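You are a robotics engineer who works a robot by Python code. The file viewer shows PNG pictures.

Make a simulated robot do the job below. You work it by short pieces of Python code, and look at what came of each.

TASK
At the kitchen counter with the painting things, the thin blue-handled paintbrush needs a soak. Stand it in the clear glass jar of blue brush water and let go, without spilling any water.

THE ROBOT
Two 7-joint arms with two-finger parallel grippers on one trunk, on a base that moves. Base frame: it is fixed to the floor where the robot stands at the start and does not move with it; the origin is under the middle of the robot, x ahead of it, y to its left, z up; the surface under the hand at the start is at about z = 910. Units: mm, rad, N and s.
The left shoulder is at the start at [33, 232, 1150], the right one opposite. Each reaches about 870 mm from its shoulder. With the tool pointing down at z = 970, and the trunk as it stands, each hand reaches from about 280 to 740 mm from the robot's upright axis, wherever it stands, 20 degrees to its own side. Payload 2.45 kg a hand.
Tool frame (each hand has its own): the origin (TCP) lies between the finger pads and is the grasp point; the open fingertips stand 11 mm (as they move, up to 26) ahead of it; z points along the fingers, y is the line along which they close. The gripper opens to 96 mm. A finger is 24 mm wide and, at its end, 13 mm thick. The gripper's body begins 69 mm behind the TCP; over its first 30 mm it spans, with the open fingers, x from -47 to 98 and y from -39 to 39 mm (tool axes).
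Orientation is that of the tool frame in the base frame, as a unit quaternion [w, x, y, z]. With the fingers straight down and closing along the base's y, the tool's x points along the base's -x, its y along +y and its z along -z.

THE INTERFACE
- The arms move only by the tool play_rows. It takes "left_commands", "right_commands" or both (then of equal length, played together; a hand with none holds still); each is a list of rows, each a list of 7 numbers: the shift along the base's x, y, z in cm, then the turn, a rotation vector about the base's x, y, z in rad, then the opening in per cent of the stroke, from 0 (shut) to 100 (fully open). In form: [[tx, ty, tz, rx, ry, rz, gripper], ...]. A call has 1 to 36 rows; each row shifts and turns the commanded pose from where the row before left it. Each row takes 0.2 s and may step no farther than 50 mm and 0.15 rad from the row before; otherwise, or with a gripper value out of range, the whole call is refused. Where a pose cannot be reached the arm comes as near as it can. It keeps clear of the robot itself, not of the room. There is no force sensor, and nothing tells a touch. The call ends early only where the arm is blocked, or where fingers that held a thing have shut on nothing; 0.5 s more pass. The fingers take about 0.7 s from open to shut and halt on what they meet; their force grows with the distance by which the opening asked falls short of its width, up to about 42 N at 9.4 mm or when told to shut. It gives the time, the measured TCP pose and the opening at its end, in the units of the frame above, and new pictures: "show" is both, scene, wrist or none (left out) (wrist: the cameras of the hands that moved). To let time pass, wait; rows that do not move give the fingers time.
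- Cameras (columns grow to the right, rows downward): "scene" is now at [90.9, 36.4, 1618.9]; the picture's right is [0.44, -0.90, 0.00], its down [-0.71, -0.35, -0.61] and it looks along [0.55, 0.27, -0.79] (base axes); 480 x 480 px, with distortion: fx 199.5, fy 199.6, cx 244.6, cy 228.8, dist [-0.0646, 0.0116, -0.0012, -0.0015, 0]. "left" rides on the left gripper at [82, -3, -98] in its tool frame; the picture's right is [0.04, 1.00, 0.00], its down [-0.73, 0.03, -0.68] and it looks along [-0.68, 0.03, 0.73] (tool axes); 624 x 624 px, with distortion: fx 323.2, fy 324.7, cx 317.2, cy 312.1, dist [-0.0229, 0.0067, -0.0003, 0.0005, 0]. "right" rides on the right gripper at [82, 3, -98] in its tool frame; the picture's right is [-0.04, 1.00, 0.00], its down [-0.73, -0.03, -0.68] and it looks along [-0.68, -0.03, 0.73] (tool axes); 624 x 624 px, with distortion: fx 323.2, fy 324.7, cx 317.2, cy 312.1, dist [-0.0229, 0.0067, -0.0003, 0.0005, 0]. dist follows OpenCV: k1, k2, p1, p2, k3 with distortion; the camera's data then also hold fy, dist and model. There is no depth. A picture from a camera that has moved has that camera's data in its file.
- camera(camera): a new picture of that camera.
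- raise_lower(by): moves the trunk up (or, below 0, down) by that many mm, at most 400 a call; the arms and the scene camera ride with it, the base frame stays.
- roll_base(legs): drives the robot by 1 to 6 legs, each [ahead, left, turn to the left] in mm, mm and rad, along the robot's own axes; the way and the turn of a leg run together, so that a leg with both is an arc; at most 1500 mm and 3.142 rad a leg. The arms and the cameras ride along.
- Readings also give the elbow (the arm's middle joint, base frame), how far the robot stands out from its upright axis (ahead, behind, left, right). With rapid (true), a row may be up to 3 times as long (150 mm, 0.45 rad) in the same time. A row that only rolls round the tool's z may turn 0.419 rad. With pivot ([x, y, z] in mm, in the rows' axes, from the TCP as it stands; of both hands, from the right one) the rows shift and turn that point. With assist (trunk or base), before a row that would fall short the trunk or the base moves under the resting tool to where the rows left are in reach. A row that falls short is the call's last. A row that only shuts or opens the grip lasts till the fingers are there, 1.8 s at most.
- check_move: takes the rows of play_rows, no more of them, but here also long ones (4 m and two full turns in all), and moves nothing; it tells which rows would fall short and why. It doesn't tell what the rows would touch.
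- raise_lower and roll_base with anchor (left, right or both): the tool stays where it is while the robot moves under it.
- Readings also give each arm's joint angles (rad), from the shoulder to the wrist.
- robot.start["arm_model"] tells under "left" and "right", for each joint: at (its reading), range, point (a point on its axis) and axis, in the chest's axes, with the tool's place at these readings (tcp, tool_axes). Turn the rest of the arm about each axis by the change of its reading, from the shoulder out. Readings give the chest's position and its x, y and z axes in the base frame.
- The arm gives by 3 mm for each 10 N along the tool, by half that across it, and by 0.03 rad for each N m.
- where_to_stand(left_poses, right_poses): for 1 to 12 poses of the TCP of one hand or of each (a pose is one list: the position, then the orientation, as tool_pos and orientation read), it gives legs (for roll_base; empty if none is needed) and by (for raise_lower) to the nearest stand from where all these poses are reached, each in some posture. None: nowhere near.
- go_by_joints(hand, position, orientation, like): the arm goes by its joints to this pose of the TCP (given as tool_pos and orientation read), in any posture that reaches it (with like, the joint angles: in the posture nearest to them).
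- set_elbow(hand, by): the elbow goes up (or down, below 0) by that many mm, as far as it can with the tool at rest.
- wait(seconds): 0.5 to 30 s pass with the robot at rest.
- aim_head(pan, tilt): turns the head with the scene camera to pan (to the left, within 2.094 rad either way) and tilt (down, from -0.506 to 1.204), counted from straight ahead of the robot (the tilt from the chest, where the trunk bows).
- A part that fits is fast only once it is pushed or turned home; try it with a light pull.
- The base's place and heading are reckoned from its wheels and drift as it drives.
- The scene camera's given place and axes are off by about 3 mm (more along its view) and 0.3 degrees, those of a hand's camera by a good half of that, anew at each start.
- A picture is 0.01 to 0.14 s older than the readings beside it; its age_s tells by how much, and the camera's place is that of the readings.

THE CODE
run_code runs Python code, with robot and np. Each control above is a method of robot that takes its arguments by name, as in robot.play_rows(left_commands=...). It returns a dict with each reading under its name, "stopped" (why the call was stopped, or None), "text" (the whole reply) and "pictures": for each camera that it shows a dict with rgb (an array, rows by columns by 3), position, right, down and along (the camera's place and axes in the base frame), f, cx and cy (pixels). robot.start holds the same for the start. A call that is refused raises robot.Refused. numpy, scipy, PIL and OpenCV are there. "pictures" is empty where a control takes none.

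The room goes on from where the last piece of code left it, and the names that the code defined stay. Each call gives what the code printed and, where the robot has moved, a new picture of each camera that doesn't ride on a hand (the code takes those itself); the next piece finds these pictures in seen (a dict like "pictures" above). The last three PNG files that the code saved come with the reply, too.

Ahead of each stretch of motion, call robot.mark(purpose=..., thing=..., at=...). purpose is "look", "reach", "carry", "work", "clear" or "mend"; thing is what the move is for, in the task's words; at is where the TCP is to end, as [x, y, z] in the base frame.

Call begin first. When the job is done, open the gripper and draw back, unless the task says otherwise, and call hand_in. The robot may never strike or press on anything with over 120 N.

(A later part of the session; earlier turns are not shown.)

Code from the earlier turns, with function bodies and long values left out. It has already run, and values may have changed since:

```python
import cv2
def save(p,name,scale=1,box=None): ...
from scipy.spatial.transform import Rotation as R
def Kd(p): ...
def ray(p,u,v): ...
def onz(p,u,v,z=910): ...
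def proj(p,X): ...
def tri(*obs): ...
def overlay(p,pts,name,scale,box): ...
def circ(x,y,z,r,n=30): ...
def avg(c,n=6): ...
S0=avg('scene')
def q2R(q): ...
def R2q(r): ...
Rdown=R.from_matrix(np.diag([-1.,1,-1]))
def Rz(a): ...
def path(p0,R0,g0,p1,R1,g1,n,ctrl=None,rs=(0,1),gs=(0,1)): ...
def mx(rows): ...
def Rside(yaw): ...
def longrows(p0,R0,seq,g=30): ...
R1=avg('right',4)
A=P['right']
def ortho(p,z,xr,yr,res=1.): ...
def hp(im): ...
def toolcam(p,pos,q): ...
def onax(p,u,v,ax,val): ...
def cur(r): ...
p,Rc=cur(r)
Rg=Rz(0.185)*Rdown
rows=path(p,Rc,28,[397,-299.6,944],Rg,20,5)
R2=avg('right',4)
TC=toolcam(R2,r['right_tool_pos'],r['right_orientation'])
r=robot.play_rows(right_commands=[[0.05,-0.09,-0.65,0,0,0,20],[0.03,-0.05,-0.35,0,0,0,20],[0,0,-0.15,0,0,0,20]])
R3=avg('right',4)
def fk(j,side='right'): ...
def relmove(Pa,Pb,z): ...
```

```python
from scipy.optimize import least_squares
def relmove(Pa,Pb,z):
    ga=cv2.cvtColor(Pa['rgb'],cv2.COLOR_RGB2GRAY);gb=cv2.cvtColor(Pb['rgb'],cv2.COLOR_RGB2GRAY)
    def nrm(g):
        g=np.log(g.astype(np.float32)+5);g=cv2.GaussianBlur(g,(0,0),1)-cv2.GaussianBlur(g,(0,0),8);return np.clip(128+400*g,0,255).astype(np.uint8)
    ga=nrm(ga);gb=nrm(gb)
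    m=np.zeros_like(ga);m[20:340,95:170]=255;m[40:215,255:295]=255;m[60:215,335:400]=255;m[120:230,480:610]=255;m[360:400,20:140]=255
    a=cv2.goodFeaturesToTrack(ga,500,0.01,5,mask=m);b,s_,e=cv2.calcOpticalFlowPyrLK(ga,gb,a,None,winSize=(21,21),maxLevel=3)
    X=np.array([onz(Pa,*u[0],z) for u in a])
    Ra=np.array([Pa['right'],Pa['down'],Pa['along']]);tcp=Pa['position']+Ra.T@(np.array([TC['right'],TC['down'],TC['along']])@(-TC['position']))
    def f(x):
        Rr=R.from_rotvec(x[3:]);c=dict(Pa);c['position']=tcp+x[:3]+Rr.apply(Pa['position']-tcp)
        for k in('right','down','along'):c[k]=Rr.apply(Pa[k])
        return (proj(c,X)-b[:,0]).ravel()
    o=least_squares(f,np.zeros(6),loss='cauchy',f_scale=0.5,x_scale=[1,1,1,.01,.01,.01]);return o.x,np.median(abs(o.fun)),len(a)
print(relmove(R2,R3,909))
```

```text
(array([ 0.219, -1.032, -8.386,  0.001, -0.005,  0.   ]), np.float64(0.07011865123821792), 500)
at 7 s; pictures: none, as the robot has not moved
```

```python
robot.mark(purpose='reach',thing='thin blue-handled paintbrush',at=[397,-299,937])
r=robot.play_rows(right_commands=[[0,0,0.33,0,0,0,20],[0,0,0,0,0,0,0]]);print(r['text'])
R4=avg('right',4);save(R4,'r.png',4,(210,160,430,440));print(relmove(R3,R4,909))
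```

```text
time: 7.8
left_tool_pos: [247.3, 292.3, 1347.0]
left_orientation: [-0.001, -0.002, 1.0, 0.0]
left_opening: 96.0
left_joint angles: [0.136, 2.302, 0.806, 1.787, -0.536, 2.012, -2.368]
left_elbow: [32.7, 474.7, 1397.6]
right_tool_pos: [396.0, -300.0, 936.5]
right_orientation: [-0.002, -0.093, 0.996, 0.0]
right_opening: 5.1
right_joint angles: [1.979, 1.164, -1.99, 2.15, -1.511, 1.415, -2.377]
right_elbow: [188.4, -538.4, 1193.4]
right joints allow a turn about the tool's z of: [5.411, -0.524]
trunk travel left (down, up): [-318.0, 249.0]
robot x, y, heading: [0.0, -0.5, -0.002]
stands out: [451.0, 276.0, 555.0, 611.0]
chest position: [16.2, -0.6, 1148.6]
chest axes: [[0.9979, 0.0, -0.0647], [0.0, 1.0, 0.0002], [0.0647, -0.0002, 0.9979]]
head pan, tilt: [0.454, 0.915]
(array([ 0.61 , -0.374, -0.143,  0.001,  0.003, -0.   ]), np.float64(0.022042492314795936), 500)
at 8 s; pictures: scene, r.png
```

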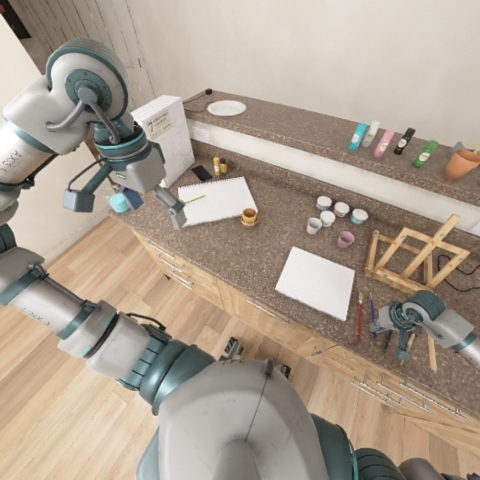

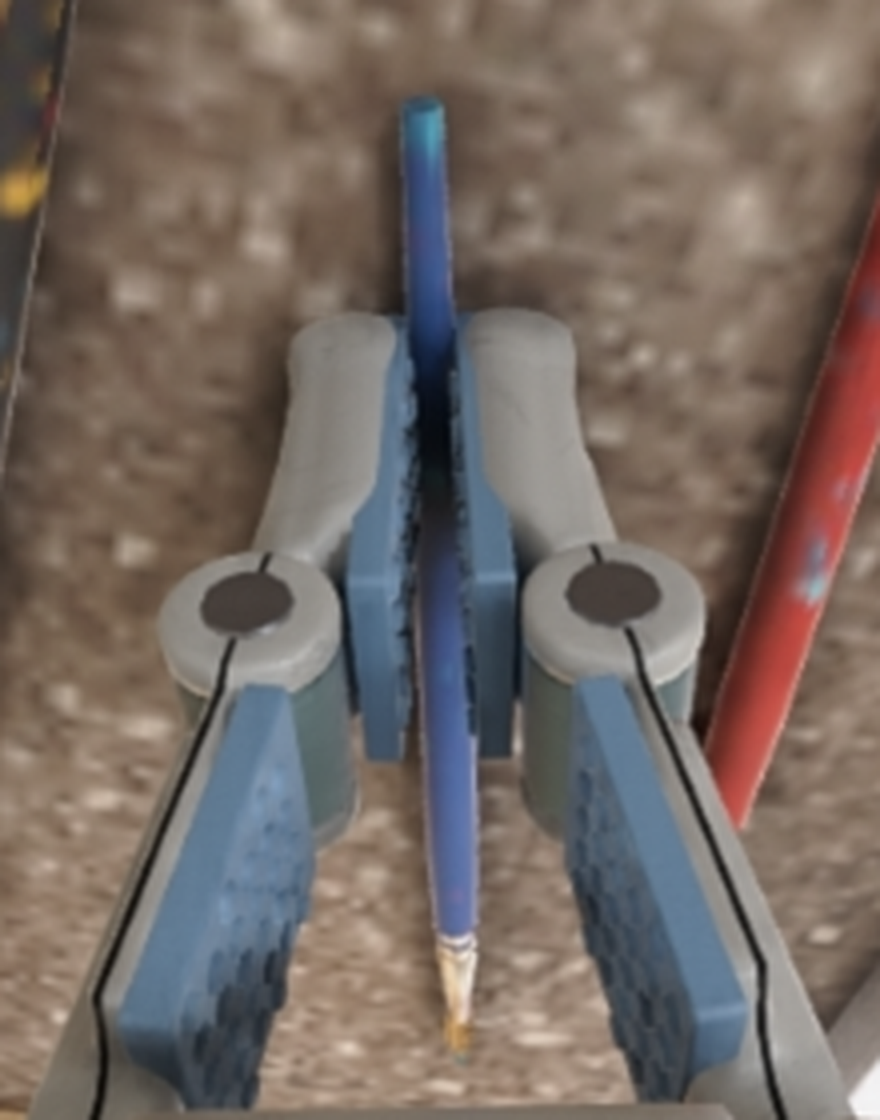

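```python
robot.mark(purpose='carry',thing='thin blue-handled paintbrush',at=[425,-40,1220])
rows=path([397,-299,936],Rg,0,[397,-299,986],Rg,0,4)
r=robot.play_rows(right_commands=rows);print(r['stopped'],r['right_tool_pos'],r['right_opening'])
R5=avg('right',3);save(R5,'r.png',4,(210,160,430,440))
Rs=Rside(1.4)
rows=path([397,-299,986],Rg,0,[425,-40,1220],Rs,0,22,ctrl=[[400,-290,1190]],rs=(0.05,1))
print(mx(rows),robot.check_move(right_commands=rows+[[0,12,-2,0,0,0,0],[0,0,-14,0,0,0,0],[0,-8,8,0,0,0,0]])['text'])
pp=np.array([397,-299,986.]);rr=Rg
for w in rows:
    pp=pp+np.array(w[:3])*10;rr=R.from_rotvec(w[3:6])*rr;print((pp+rr.apply([-143,0,23])).round(),end=' ')
```

```text
None [396.6, -299.7, 984.5] 5.1
(np.float64(21.99756622270312), np.float64(0.14640287421782977)) every row is in reach
[ 538. -272.  971.] [ 538. -275.  979.] [ 538. -278.  988.] [ 538. -281.  997.] [ 537. -284. 1006.] [ 535. -285. 1014.] [ 532. -285. 1022.] [ 527. -282. 1029.] [ 521. -276. 1035.] [ 514. -267. 1041.] [ 506. -254. 1045.] [ 497. -238. 1049.] [ 487. -219. 1052.] [ 477. -197. 1055.] [ 468. -172. 1058.] [ 459. -147. 1062.] [ 451. -120. 1065.] [ 445.  -95. 1068.] [ 439.  -70. 1071.] [ 434.  -49. 1073.] [ 431.  -31. 1075.] [ 429.  -17. 1077.]
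at 9 s; pictures: scene, r.png
```

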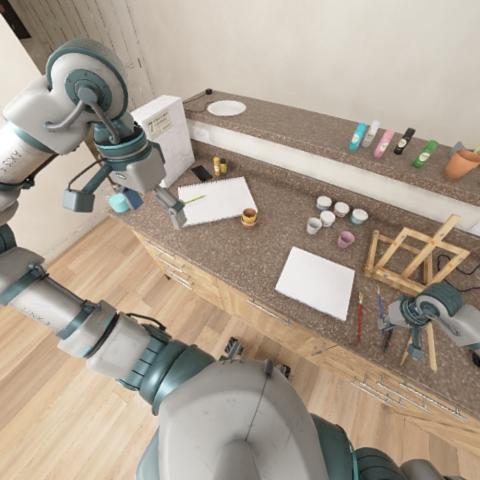

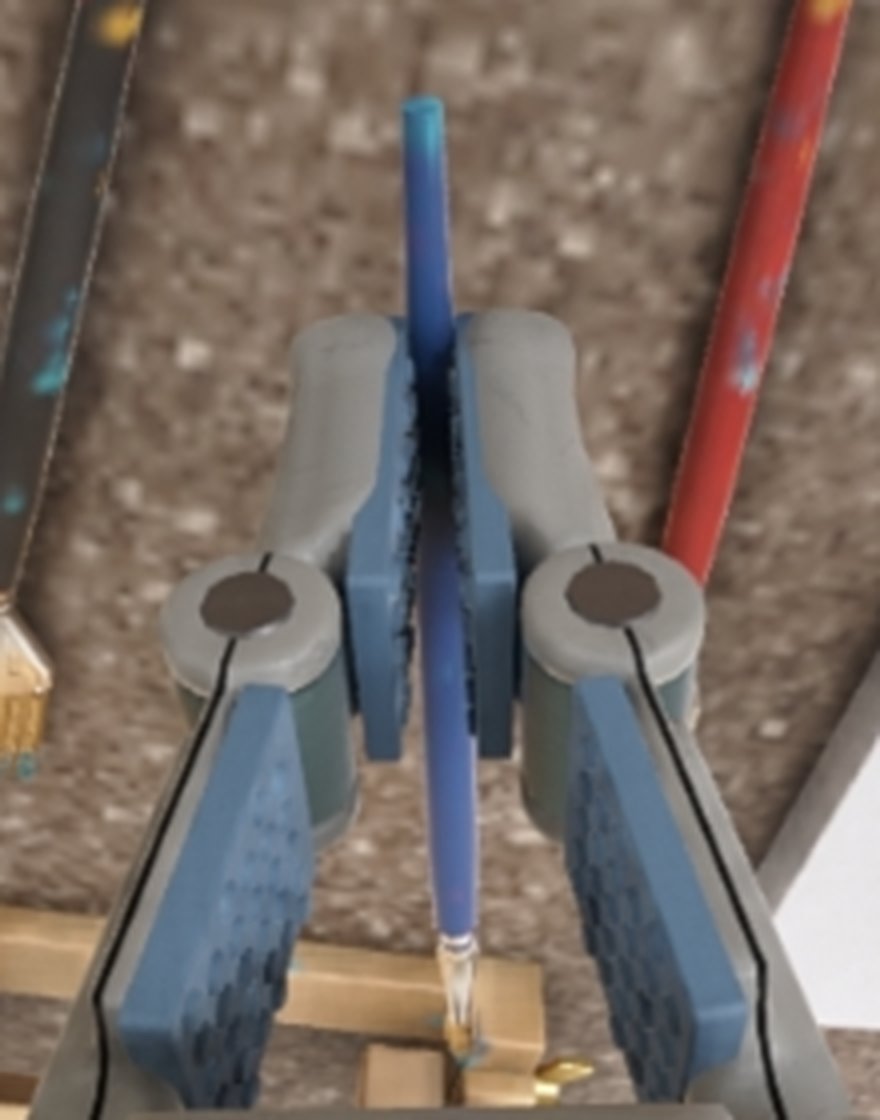

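```python
r=robot.play_rows(right_commands=rows);print(r['text'])
R6=avg('right',3);save(R6,'r.png',2)
```

```text
time: 14.0
left_tool_pos: [247.2, 292.8, 1346.9]
left_orientation: [-0.001, -0.002, 1.0, 0.0]
left_opening: 96.0
left_joint angles: [0.136, 2.3, 0.805, 1.791, -0.536, 2.012, -2.367]
left_elbow: [34.6, 474.4, 1394.8]
right_tool_pos: [425.7, -40.5, 1218.7]
right_orientation: [-0.456, 0.539, 0.454, 0.543]
right_opening: 5.1
right_joint angles: [1.923, 1.051, -1.682, 2.173, 0.096, 0.281, -1.466]
right_elbow: [222.3, -514.4, 1202.0]
right joints allow a turn about the tool's z of: [5.411, -2.618]
trunk travel left (down, up): [-318.0, 249.0]
robot x, y, heading: [0.0, -0.5, -0.002]
stands out: [449.0, 276.0, 556.0, 582.0]
chest position: [16.2, -0.1, 1149.1]
chest axes: [[0.9979, 0.0, -0.0644], [0.0, 1.0, -0.0002], [0.0644, 0.0001, 0.9979]]
head pan, tilt: [0.454, 0.915]
at 14 s; pictures: scene, r.png
```

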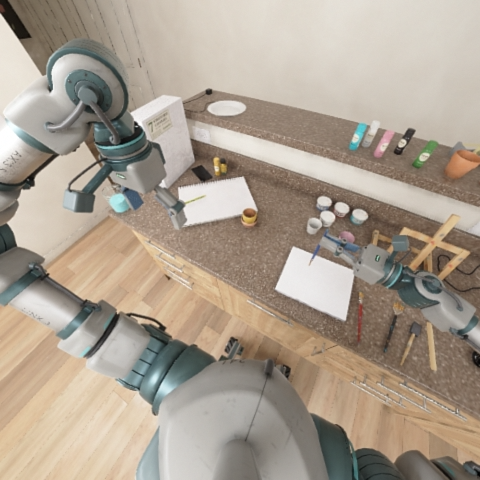

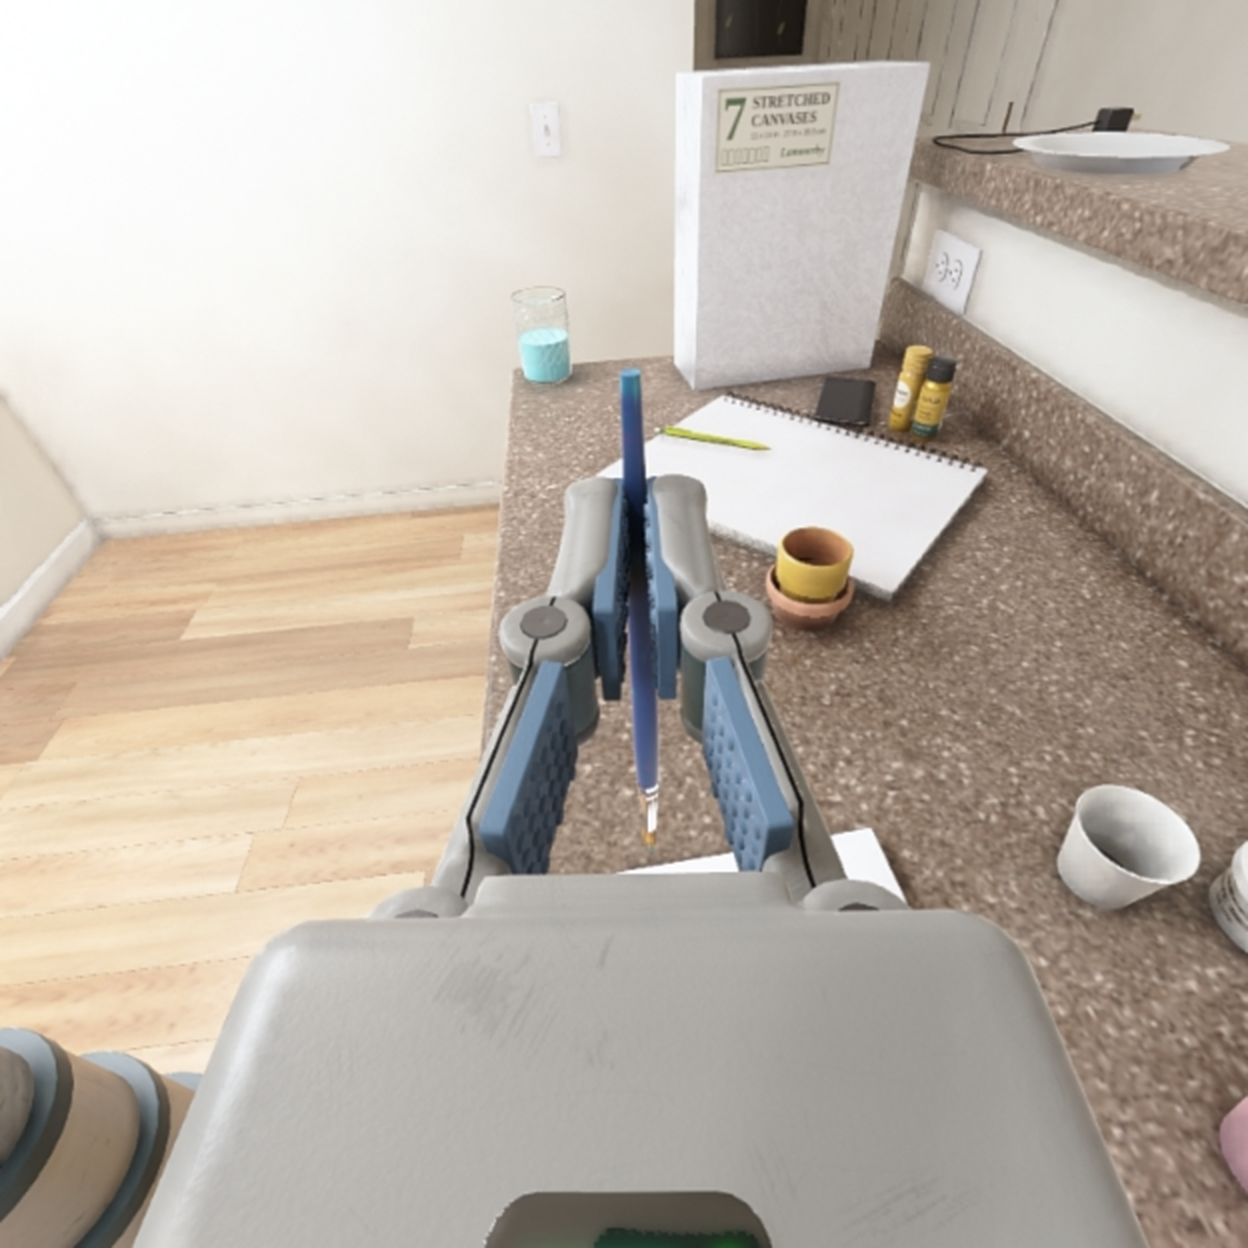

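```python
save(R6,'r.png',14,(245,135,300,200))
print(onz(R6,273.5,191),onz(R6,273,184))
print('rim',tri((R6,269.2,147.3),(S0,109.5,190)))
print('water',tri((R6,272,168.5),(S0,117,199)))
o,d=ray(R6,269.2,147.3);print(onax(R6,269.2,147.3,1,885),onax(R6,255.5,148,1,885),onax(R6,283,146,1,885))
print('wall',onz(R6,50,270,0),onz(R6,245,252,0),onz(R6,0,328,0))
S6=avg('scene',6);save(S6,'s.png',12,(295,225,350,280))
```

```text
[433.341 858.481 910.   ] [435.809 916.123 910.   ]
rim (array([ 434.596,  889.241, 1023.541]), [4.4, 4.4])
water (array([435.705, 881.063, 967.162]), [3.1, 3.1])
[ 437.802  885.    1027.73 ] [ 398.359  885.    1029.383] [ 478.116  885.    1027.674]
wall [-1274.259  2158.952     0.   ] [ 182.852 2056.824    0.   ] [-1310.83   1545.271     0.   ]
at 14 s; pictures: r.png, s.png
```

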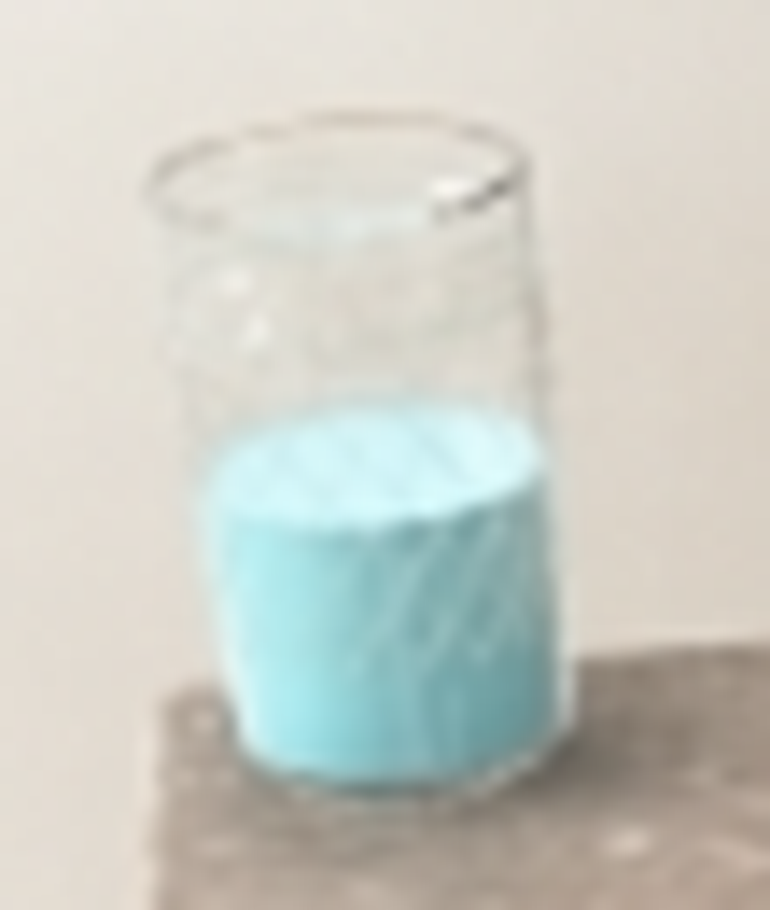

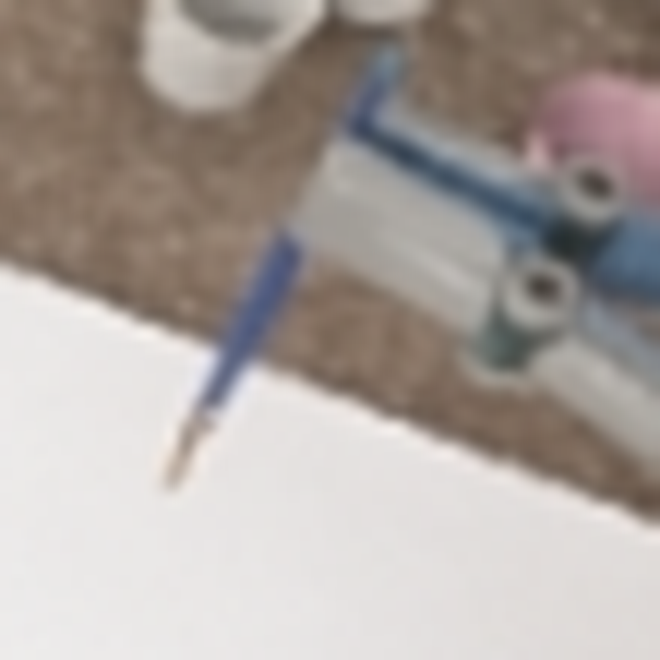

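```python
robot.mark(purpose='carry',thing='thin blue-handled paintbrush',at=[427,760,1220])
r=robot.roll_base(legs=[[0,800,0]]);print(r['text'])
R7=avg('right',4);save(R7,'r.png',2)
S7=avg('scene',6);save(S7,'s.png',10,(260,205,350,285))
```

```text
time: 18.1
left_tool_pos: [252.2, 1098.6, 1344.6]
left_orientation: [-0.001, 0.006, 1.0, -0.003]
left_opening: 96.0
left_joint angles: [0.134, 2.311, 0.808, 1.789, -0.529, 2.007, -2.363]
left_elbow: [44.8, 1274.4, 1395.6]
right_tool_pos: [427.3, 764.7, 1219.7]
right_orientation: [-0.451, 0.543, 0.451, 0.545]
right_opening: 5.1
right_joint angles: [1.922, 1.061, -1.681, 2.175, 0.096, 0.291, -1.468]
right_elbow: [215.3, 288.2, 1202.8]
trunk travel left (down, up): [-318.0, 249.0]
robot x, y, heading: [3.8, 809.5, -0.014]
stands out: [449.0, 278.0, 560.0, 579.0]
chest position: [17.4, 811.7, 1148.8]
chest axes: [[0.9978, -0.0131, -0.0645], [0.0128, 0.9999, -0.0053], [0.0645, 0.0045, 0.9979]]
head pan, tilt: [0.454, 0.915]
at 18 s; pictures: scene, r.png, s.png
```

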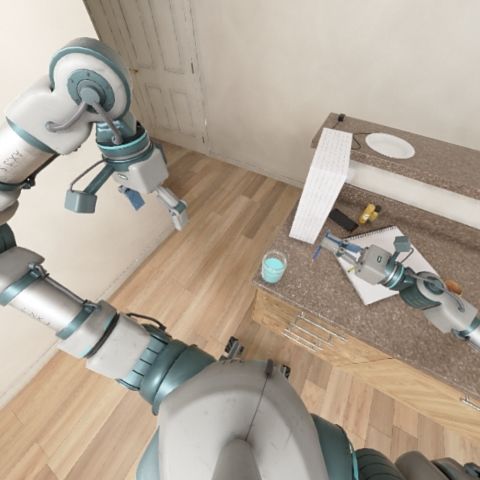

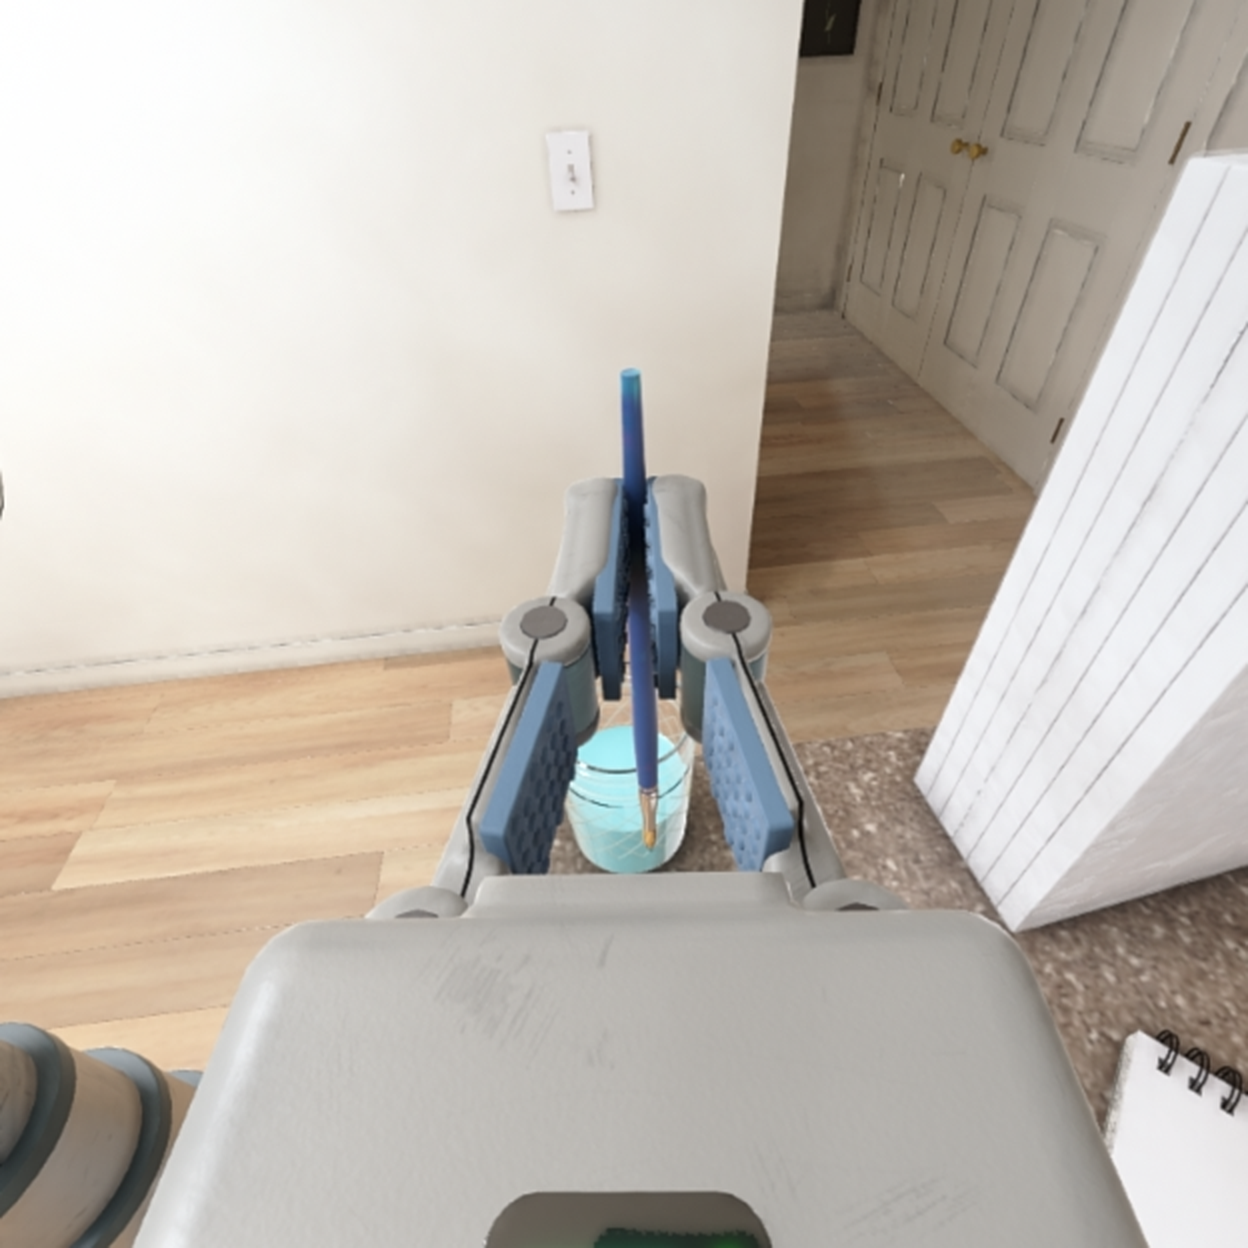

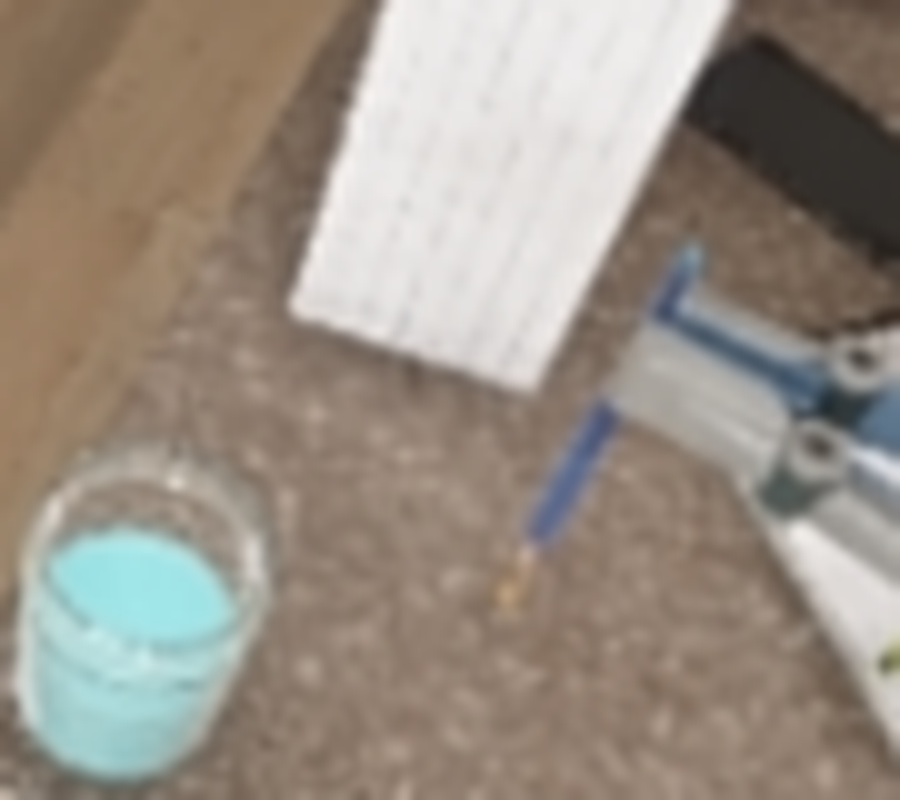

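```python
def sc(x,y,box,s): return (box[0]+x/s-.5,box[1]+y/s-.5)
b=(260,205)
tip,e=tri((S7,*sc(500,620,b,10)),(R7,324.7,426));print('tip',tip,e)
fer,e=tri((S7,*sc(536,545,b,10)),(R7,323.7,394));print('fer',fer,e)
end,e=tri((S7,*sc(694,246,b,10)),(R7,314.8,186));print('end',end,e)
p,Rc=cur(r);print([Rc.inv().apply(x-p) for x in (tip,fer,end)])
print(onz(S7,*sc(148,552,b,10),1026),onz(R7,314,385,1026),onz(R7,314,435.5,912))
pts=circ(437,888,1026,38)+circ(437,888,968,37)+circ(437,888,912,36)
overlay(S7,pts,'s.png',20,(255,243,295,290));overlay(R7,pts,'r.png',8,(265,320,365,445))
L7=avg('left',4);save(L7,'l.png',1.5)
```

```text
tip [ 427.735  784.665 1072.833] [3.8, 3.8]
fer [ 428.796  785.419 1115.624] [2.8, 2.8]
end [ 429.971  786.12  1253.78 ] [1.3, 1.3]
[array([-146.904,   -3.537,   19.38 ]), array([-104.116,   -2.558,   20.411]), array([34.035, -1.284, 21.618])]
[ 427.05   891.783 1026.   ] [ 432.778  858.066 1026.   ] [428.204 862.433 912.   ]
at 18 s; pictures: s.png, r.png, l.png
```

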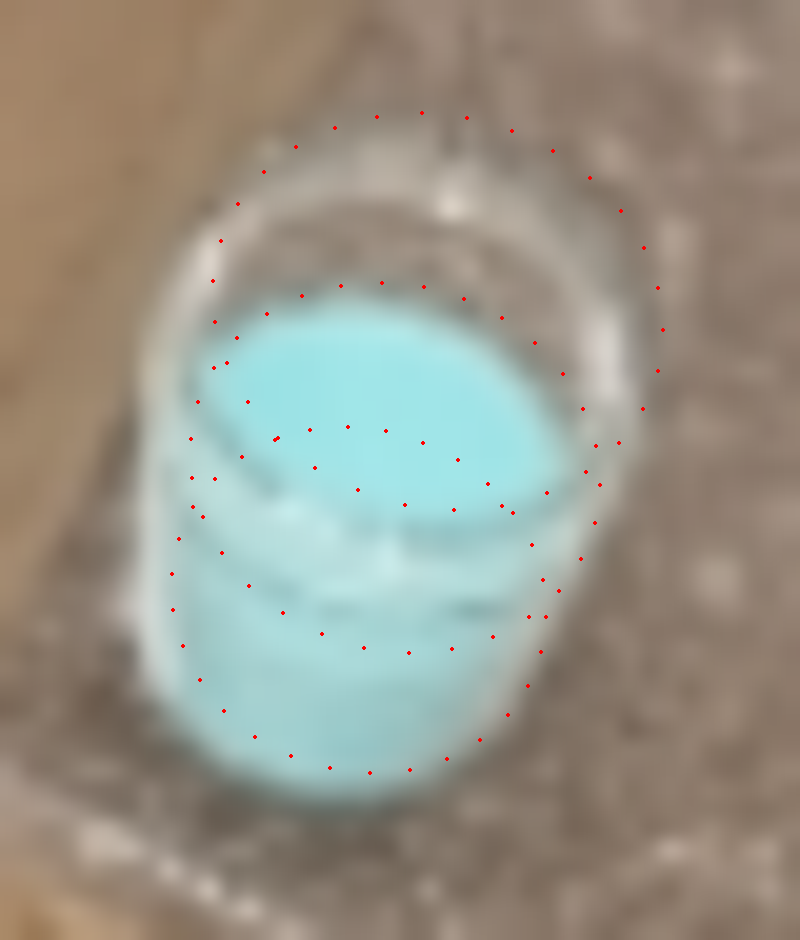

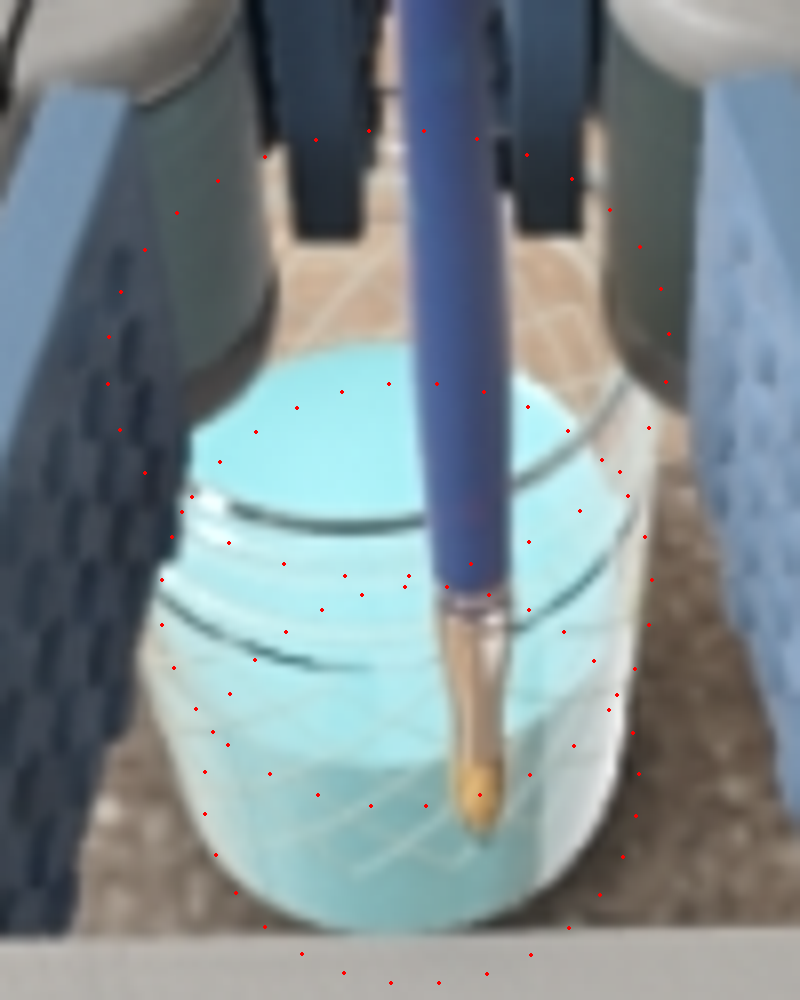

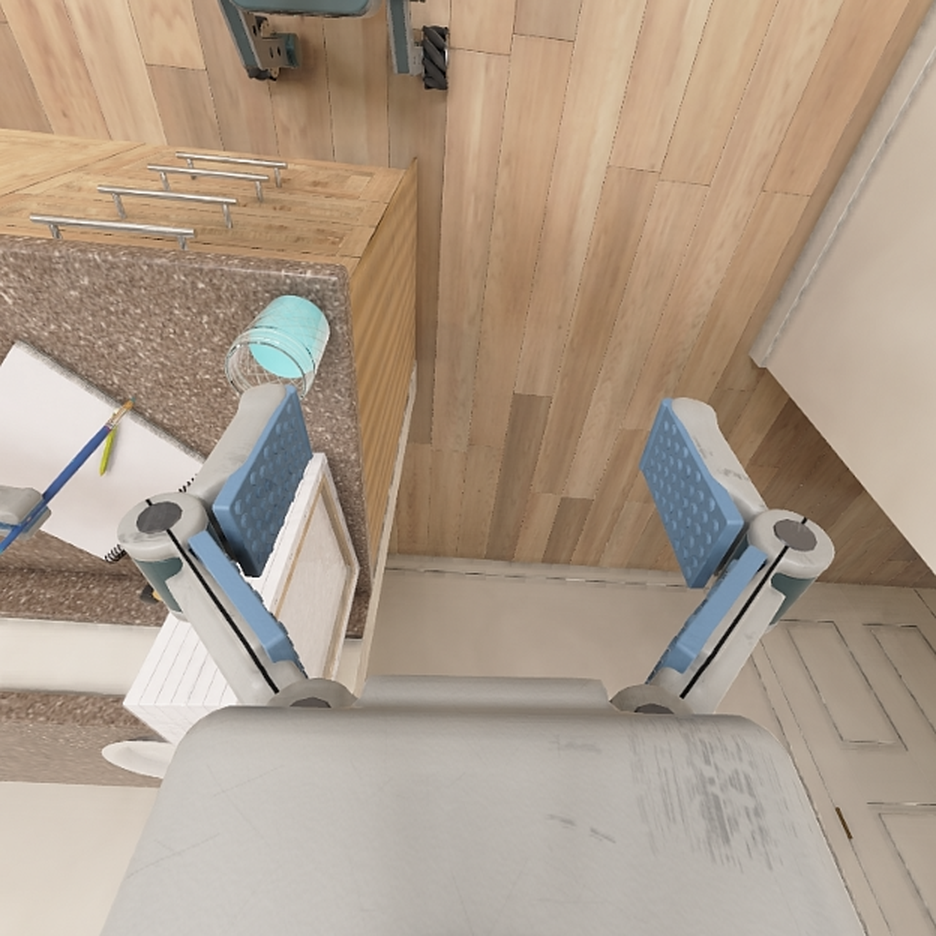

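```python
pts=circ(432,895,1026,38)+circ(432,895,968,36)+circ(432,895,914,35)
overlay(L7,pts,'l.png',10,(140,185,230,275));overlay(R7,pts,'r.png',8,(265,320,365,445))
overlay(L7,[p+Rc.apply([x,0,22]) for x in(-150,-140,-130,-100,-50,0)],'l2.png',10,(10,255,100,350))
```

```text
at 18 s; pictures: l.png, r.png, l2.png
```

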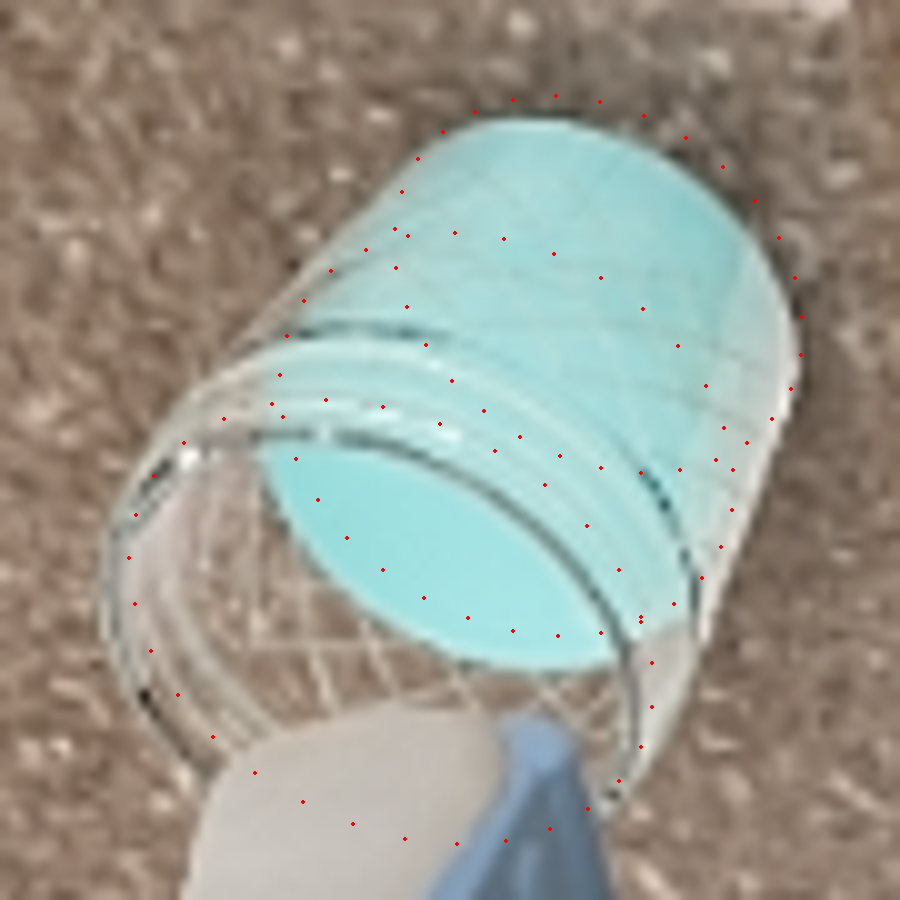

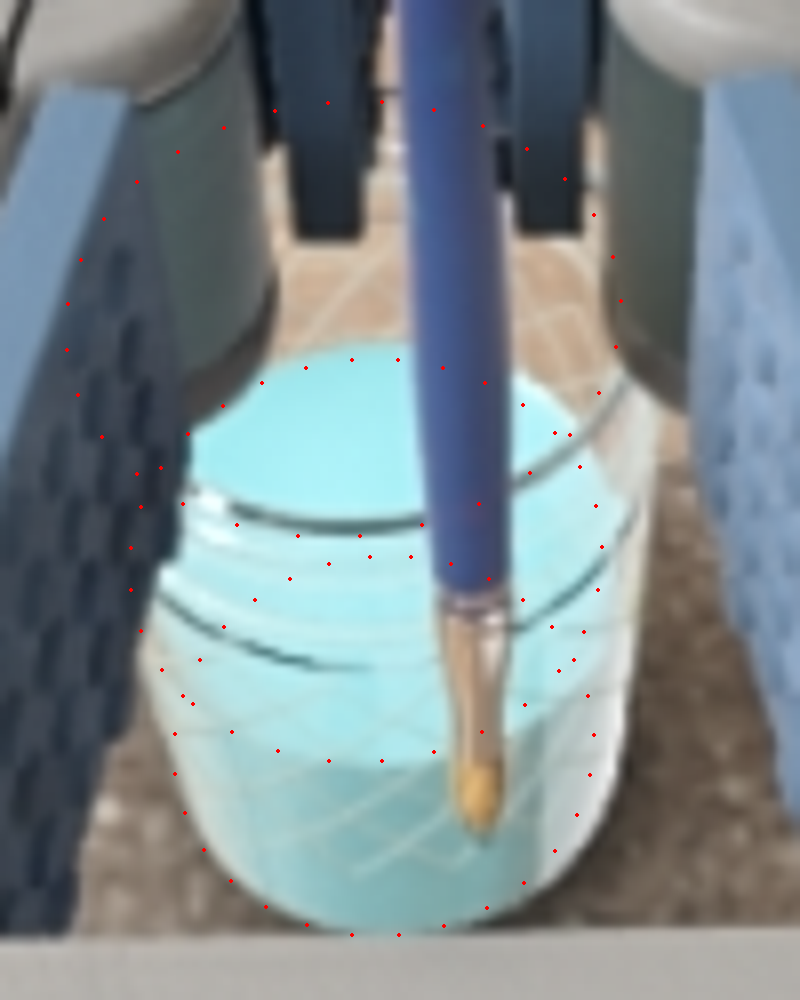

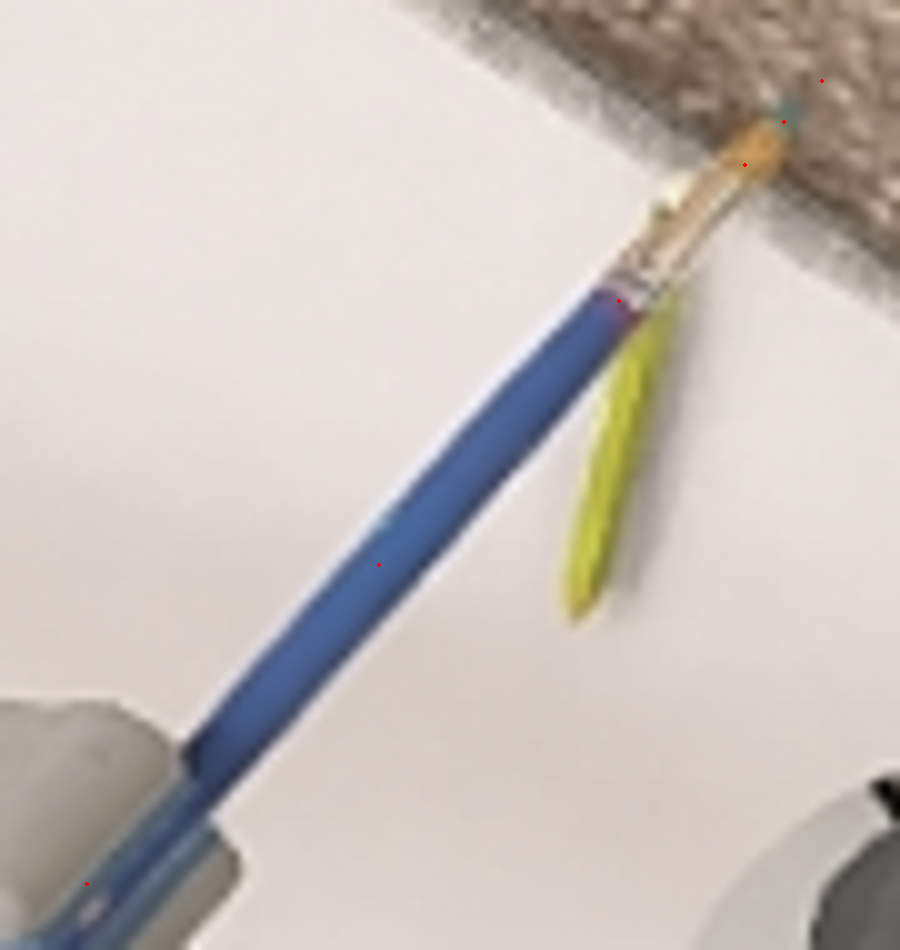

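```python
Lb=lambda l:[(L7,*sc(x,y,(140,185),10)) for x,y in l];Rb=lambda l:[(R7,*sc(x,y,(265,320),8)) for x,y in l];Sb=lambda l:[(S7,*sc(x,y,(255,243),20)) for x,y in l]
rim=Lb([(250,438),(400,445),(500,490),(580,570),(630,680),(120,600),(145,695),(190,760),(150,485)])+Rb([(240,510),(340,527),(420,518),(530,475),(620,385)])+Sb([(195,400),(260,470),(420,535),(540,510)])
wat=Lb([(265,470),(330,580),(430,650),(530,672),(620,655)])+Rb([(280,365),(380,343),(540,385),(610,470),(260,765),(360,772),(440,762),(540,715)])+Sb([(250,320),(360,300),(480,340),(550,420)])
bot=Lb([(450,135),(520,120),(600,135),(680,180),(735,230)])+Rb([(230,870),(300,915),(390,932),(480,915),(535,885)])+Sb([(220,760),(340,805),(450,760)])
def f(x):
    cx,cy,zr,rr,zw,rw,zb=x
    return [np.hypot(*(onz(*o,z)[:2]-[cx,cy]))-q for S,z,q in((rim,zr,rr),(wat,zw,rw),(bot,zb,rw)) for o in S]
o=least_squares(f,[433,894,1028,37,968,36,916]);print(o.x,np.abs(o.fun).max())
```

```text
[ 431.818  892.219 1029.945   37.802  972.63    37.793  925.214] 7.023371855338382
at 18 s; pictures: none, as the robot has not moved
```

```python
tipT=np.array([-143,0,22.])
p,Rc=cur(r);tip0=p+Rc.apply(tipT)
zt=Rc.apply([0,0,1]);yaw=np.arctan2(zt[1],zt[0]);hd=np.array([np.cos(yaw),np.sin(yaw),0])
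Rf=R.from_rotvec(np.cross([0,0,1],hd)*0.23)*Rside(yaw)
tipF=np.array([432,890,920.])
# tip path: level run, rounded corner, straight down
c=np.array([433,896,tip0[2]]);a=c+(tip0-c)/np.linalg.norm(tip0-c)*60;b_=c+(tipF-c)/np.linalg.norm(tipF-c)*42
pl=[tip0+(a-tip0)*t for t in np.linspace(0,1,20,endpoint=False)]+[(1-t)**2*a+2*t*(1-t)*c+t*t*b_ for t in np.linspace(0,1,30,endpoint=False)]+[b_+(tipF-b_)*t for t in np.linspace(0,1,30)]
pl=np.array(pl);sl=np.r_[0,np.cumsum(np.linalg.norm(np.diff(pl,axis=0),axis=1))]
rows=[];pp=p;rp=Rc;n=20;rv=(Rf*Rc.inv()).as_rotvec()
for i in range(1,n+1):
    t=(i/n)**0.85;s_=0.1*t+0.9*(3*t*t-2*t**3)
    tp=np.array([np.interp(s_*sl[-1],sl,pl[:,k]) for k in range(3)]);Ri=R.from_rotvec(rv*min(1,s_/0.8))*Rc
    q=tp-Ri.apply(tipT);rows.append([*((q-pp)/10).tolist(),*(Ri*rp.inv()).as_rotvec().tolist(),0]);pp=q;rp=Ri;print(tp.round(),end=' ')
pF=pp;ck=robot.check_move(right_commands=rows)['text'];print(pF,Rf.apply([0,0,1]),mx(rows),ck)
if ck.startswith('every row'):
    robot.mark(purpose='carry',thing='thin blue-handled paintbrush into the glass jar of brush water',at=pF.tolist())
    r=robot.play_rows(right_commands=rows);print(r['text'])
    p,Rc=cur(r);print('tip',p+Rc.apply(tipT))
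    R8=avg('right',3);L8=avg('left',3);S8=avg('scene',4)
    save(R8,'r.png',3,(170,160,470,460));save(L8,'l.png',7,(100,180,250,320));save(S8,'s.png',10,(245,220,325,295))
```

```text
[ 432.  792. 1077.] [ 432.  802. 1077.] [ 432.  814. 1077.] [ 432.  829. 1077.] [ 432.  844. 1077.] [ 433.  861. 1074.] [ 433.  877. 1069.] [ 433.  889. 1057.] [ 433.  894. 1041.] [ 433.  894. 1024.] [ 433.  893. 1007.] [432. 893. 992.] [432. 892. 977.] [432. 892. 964.] [432. 891. 952.] [432. 891. 942.] [432. 891. 933.] [432. 890. 927.] [432. 890. 922.] [432. 890. 920.] [ 434.072  900.986 1064.25 ] [ 0.18   0.957 -0.228] (np.float64(19.700760112596), np.float64(0.020374463832718438)) every row is in reach
time: 22.6
left_tool_pos: [252.9, 1097.1, 1345.6]
left_orientation: [-0.001, 0.006, 1.0, -0.001]
left_opening: 96.0
left_joint angles: [0.138, 2.3, 0.806, 1.791, -0.536, 2.012, -2.367]
left_elbow: [43.9, 1281.0, 1396.9]
right_tool_pos: [434.0, 899.1, 1063.3]
right_orientation: [-0.397, 0.604, 0.499, 0.478]
right_opening: 5.1
right_joint angles: [1.784, 0.609, -1.857, 2.091, -0.099, -0.065, -1.445]
right_elbow: [325.5, 399.7, 1186.5]
right joints allow a turn about the tool's z of: [6.283, -3.142]
trunk travel left (down, up): [-318.0, 249.0]
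robot x, y, heading: [0.3, 805.2, -0.011]
stands out: [455.0, 277.0, 557.0, 474.0]
chest position: [18.4, 807.5, 1150.2]
chest axes: [[0.9978, -0.0128, -0.0648], [0.0128, 0.9999, -0.0012], [0.0648, 0.0003, 0.9979]]
head pan, tilt: [0.454, 0.915]
tip [431.56  888.218 919.048]
at 23 s; pictures: scene, r.png, l.png, s.png
```

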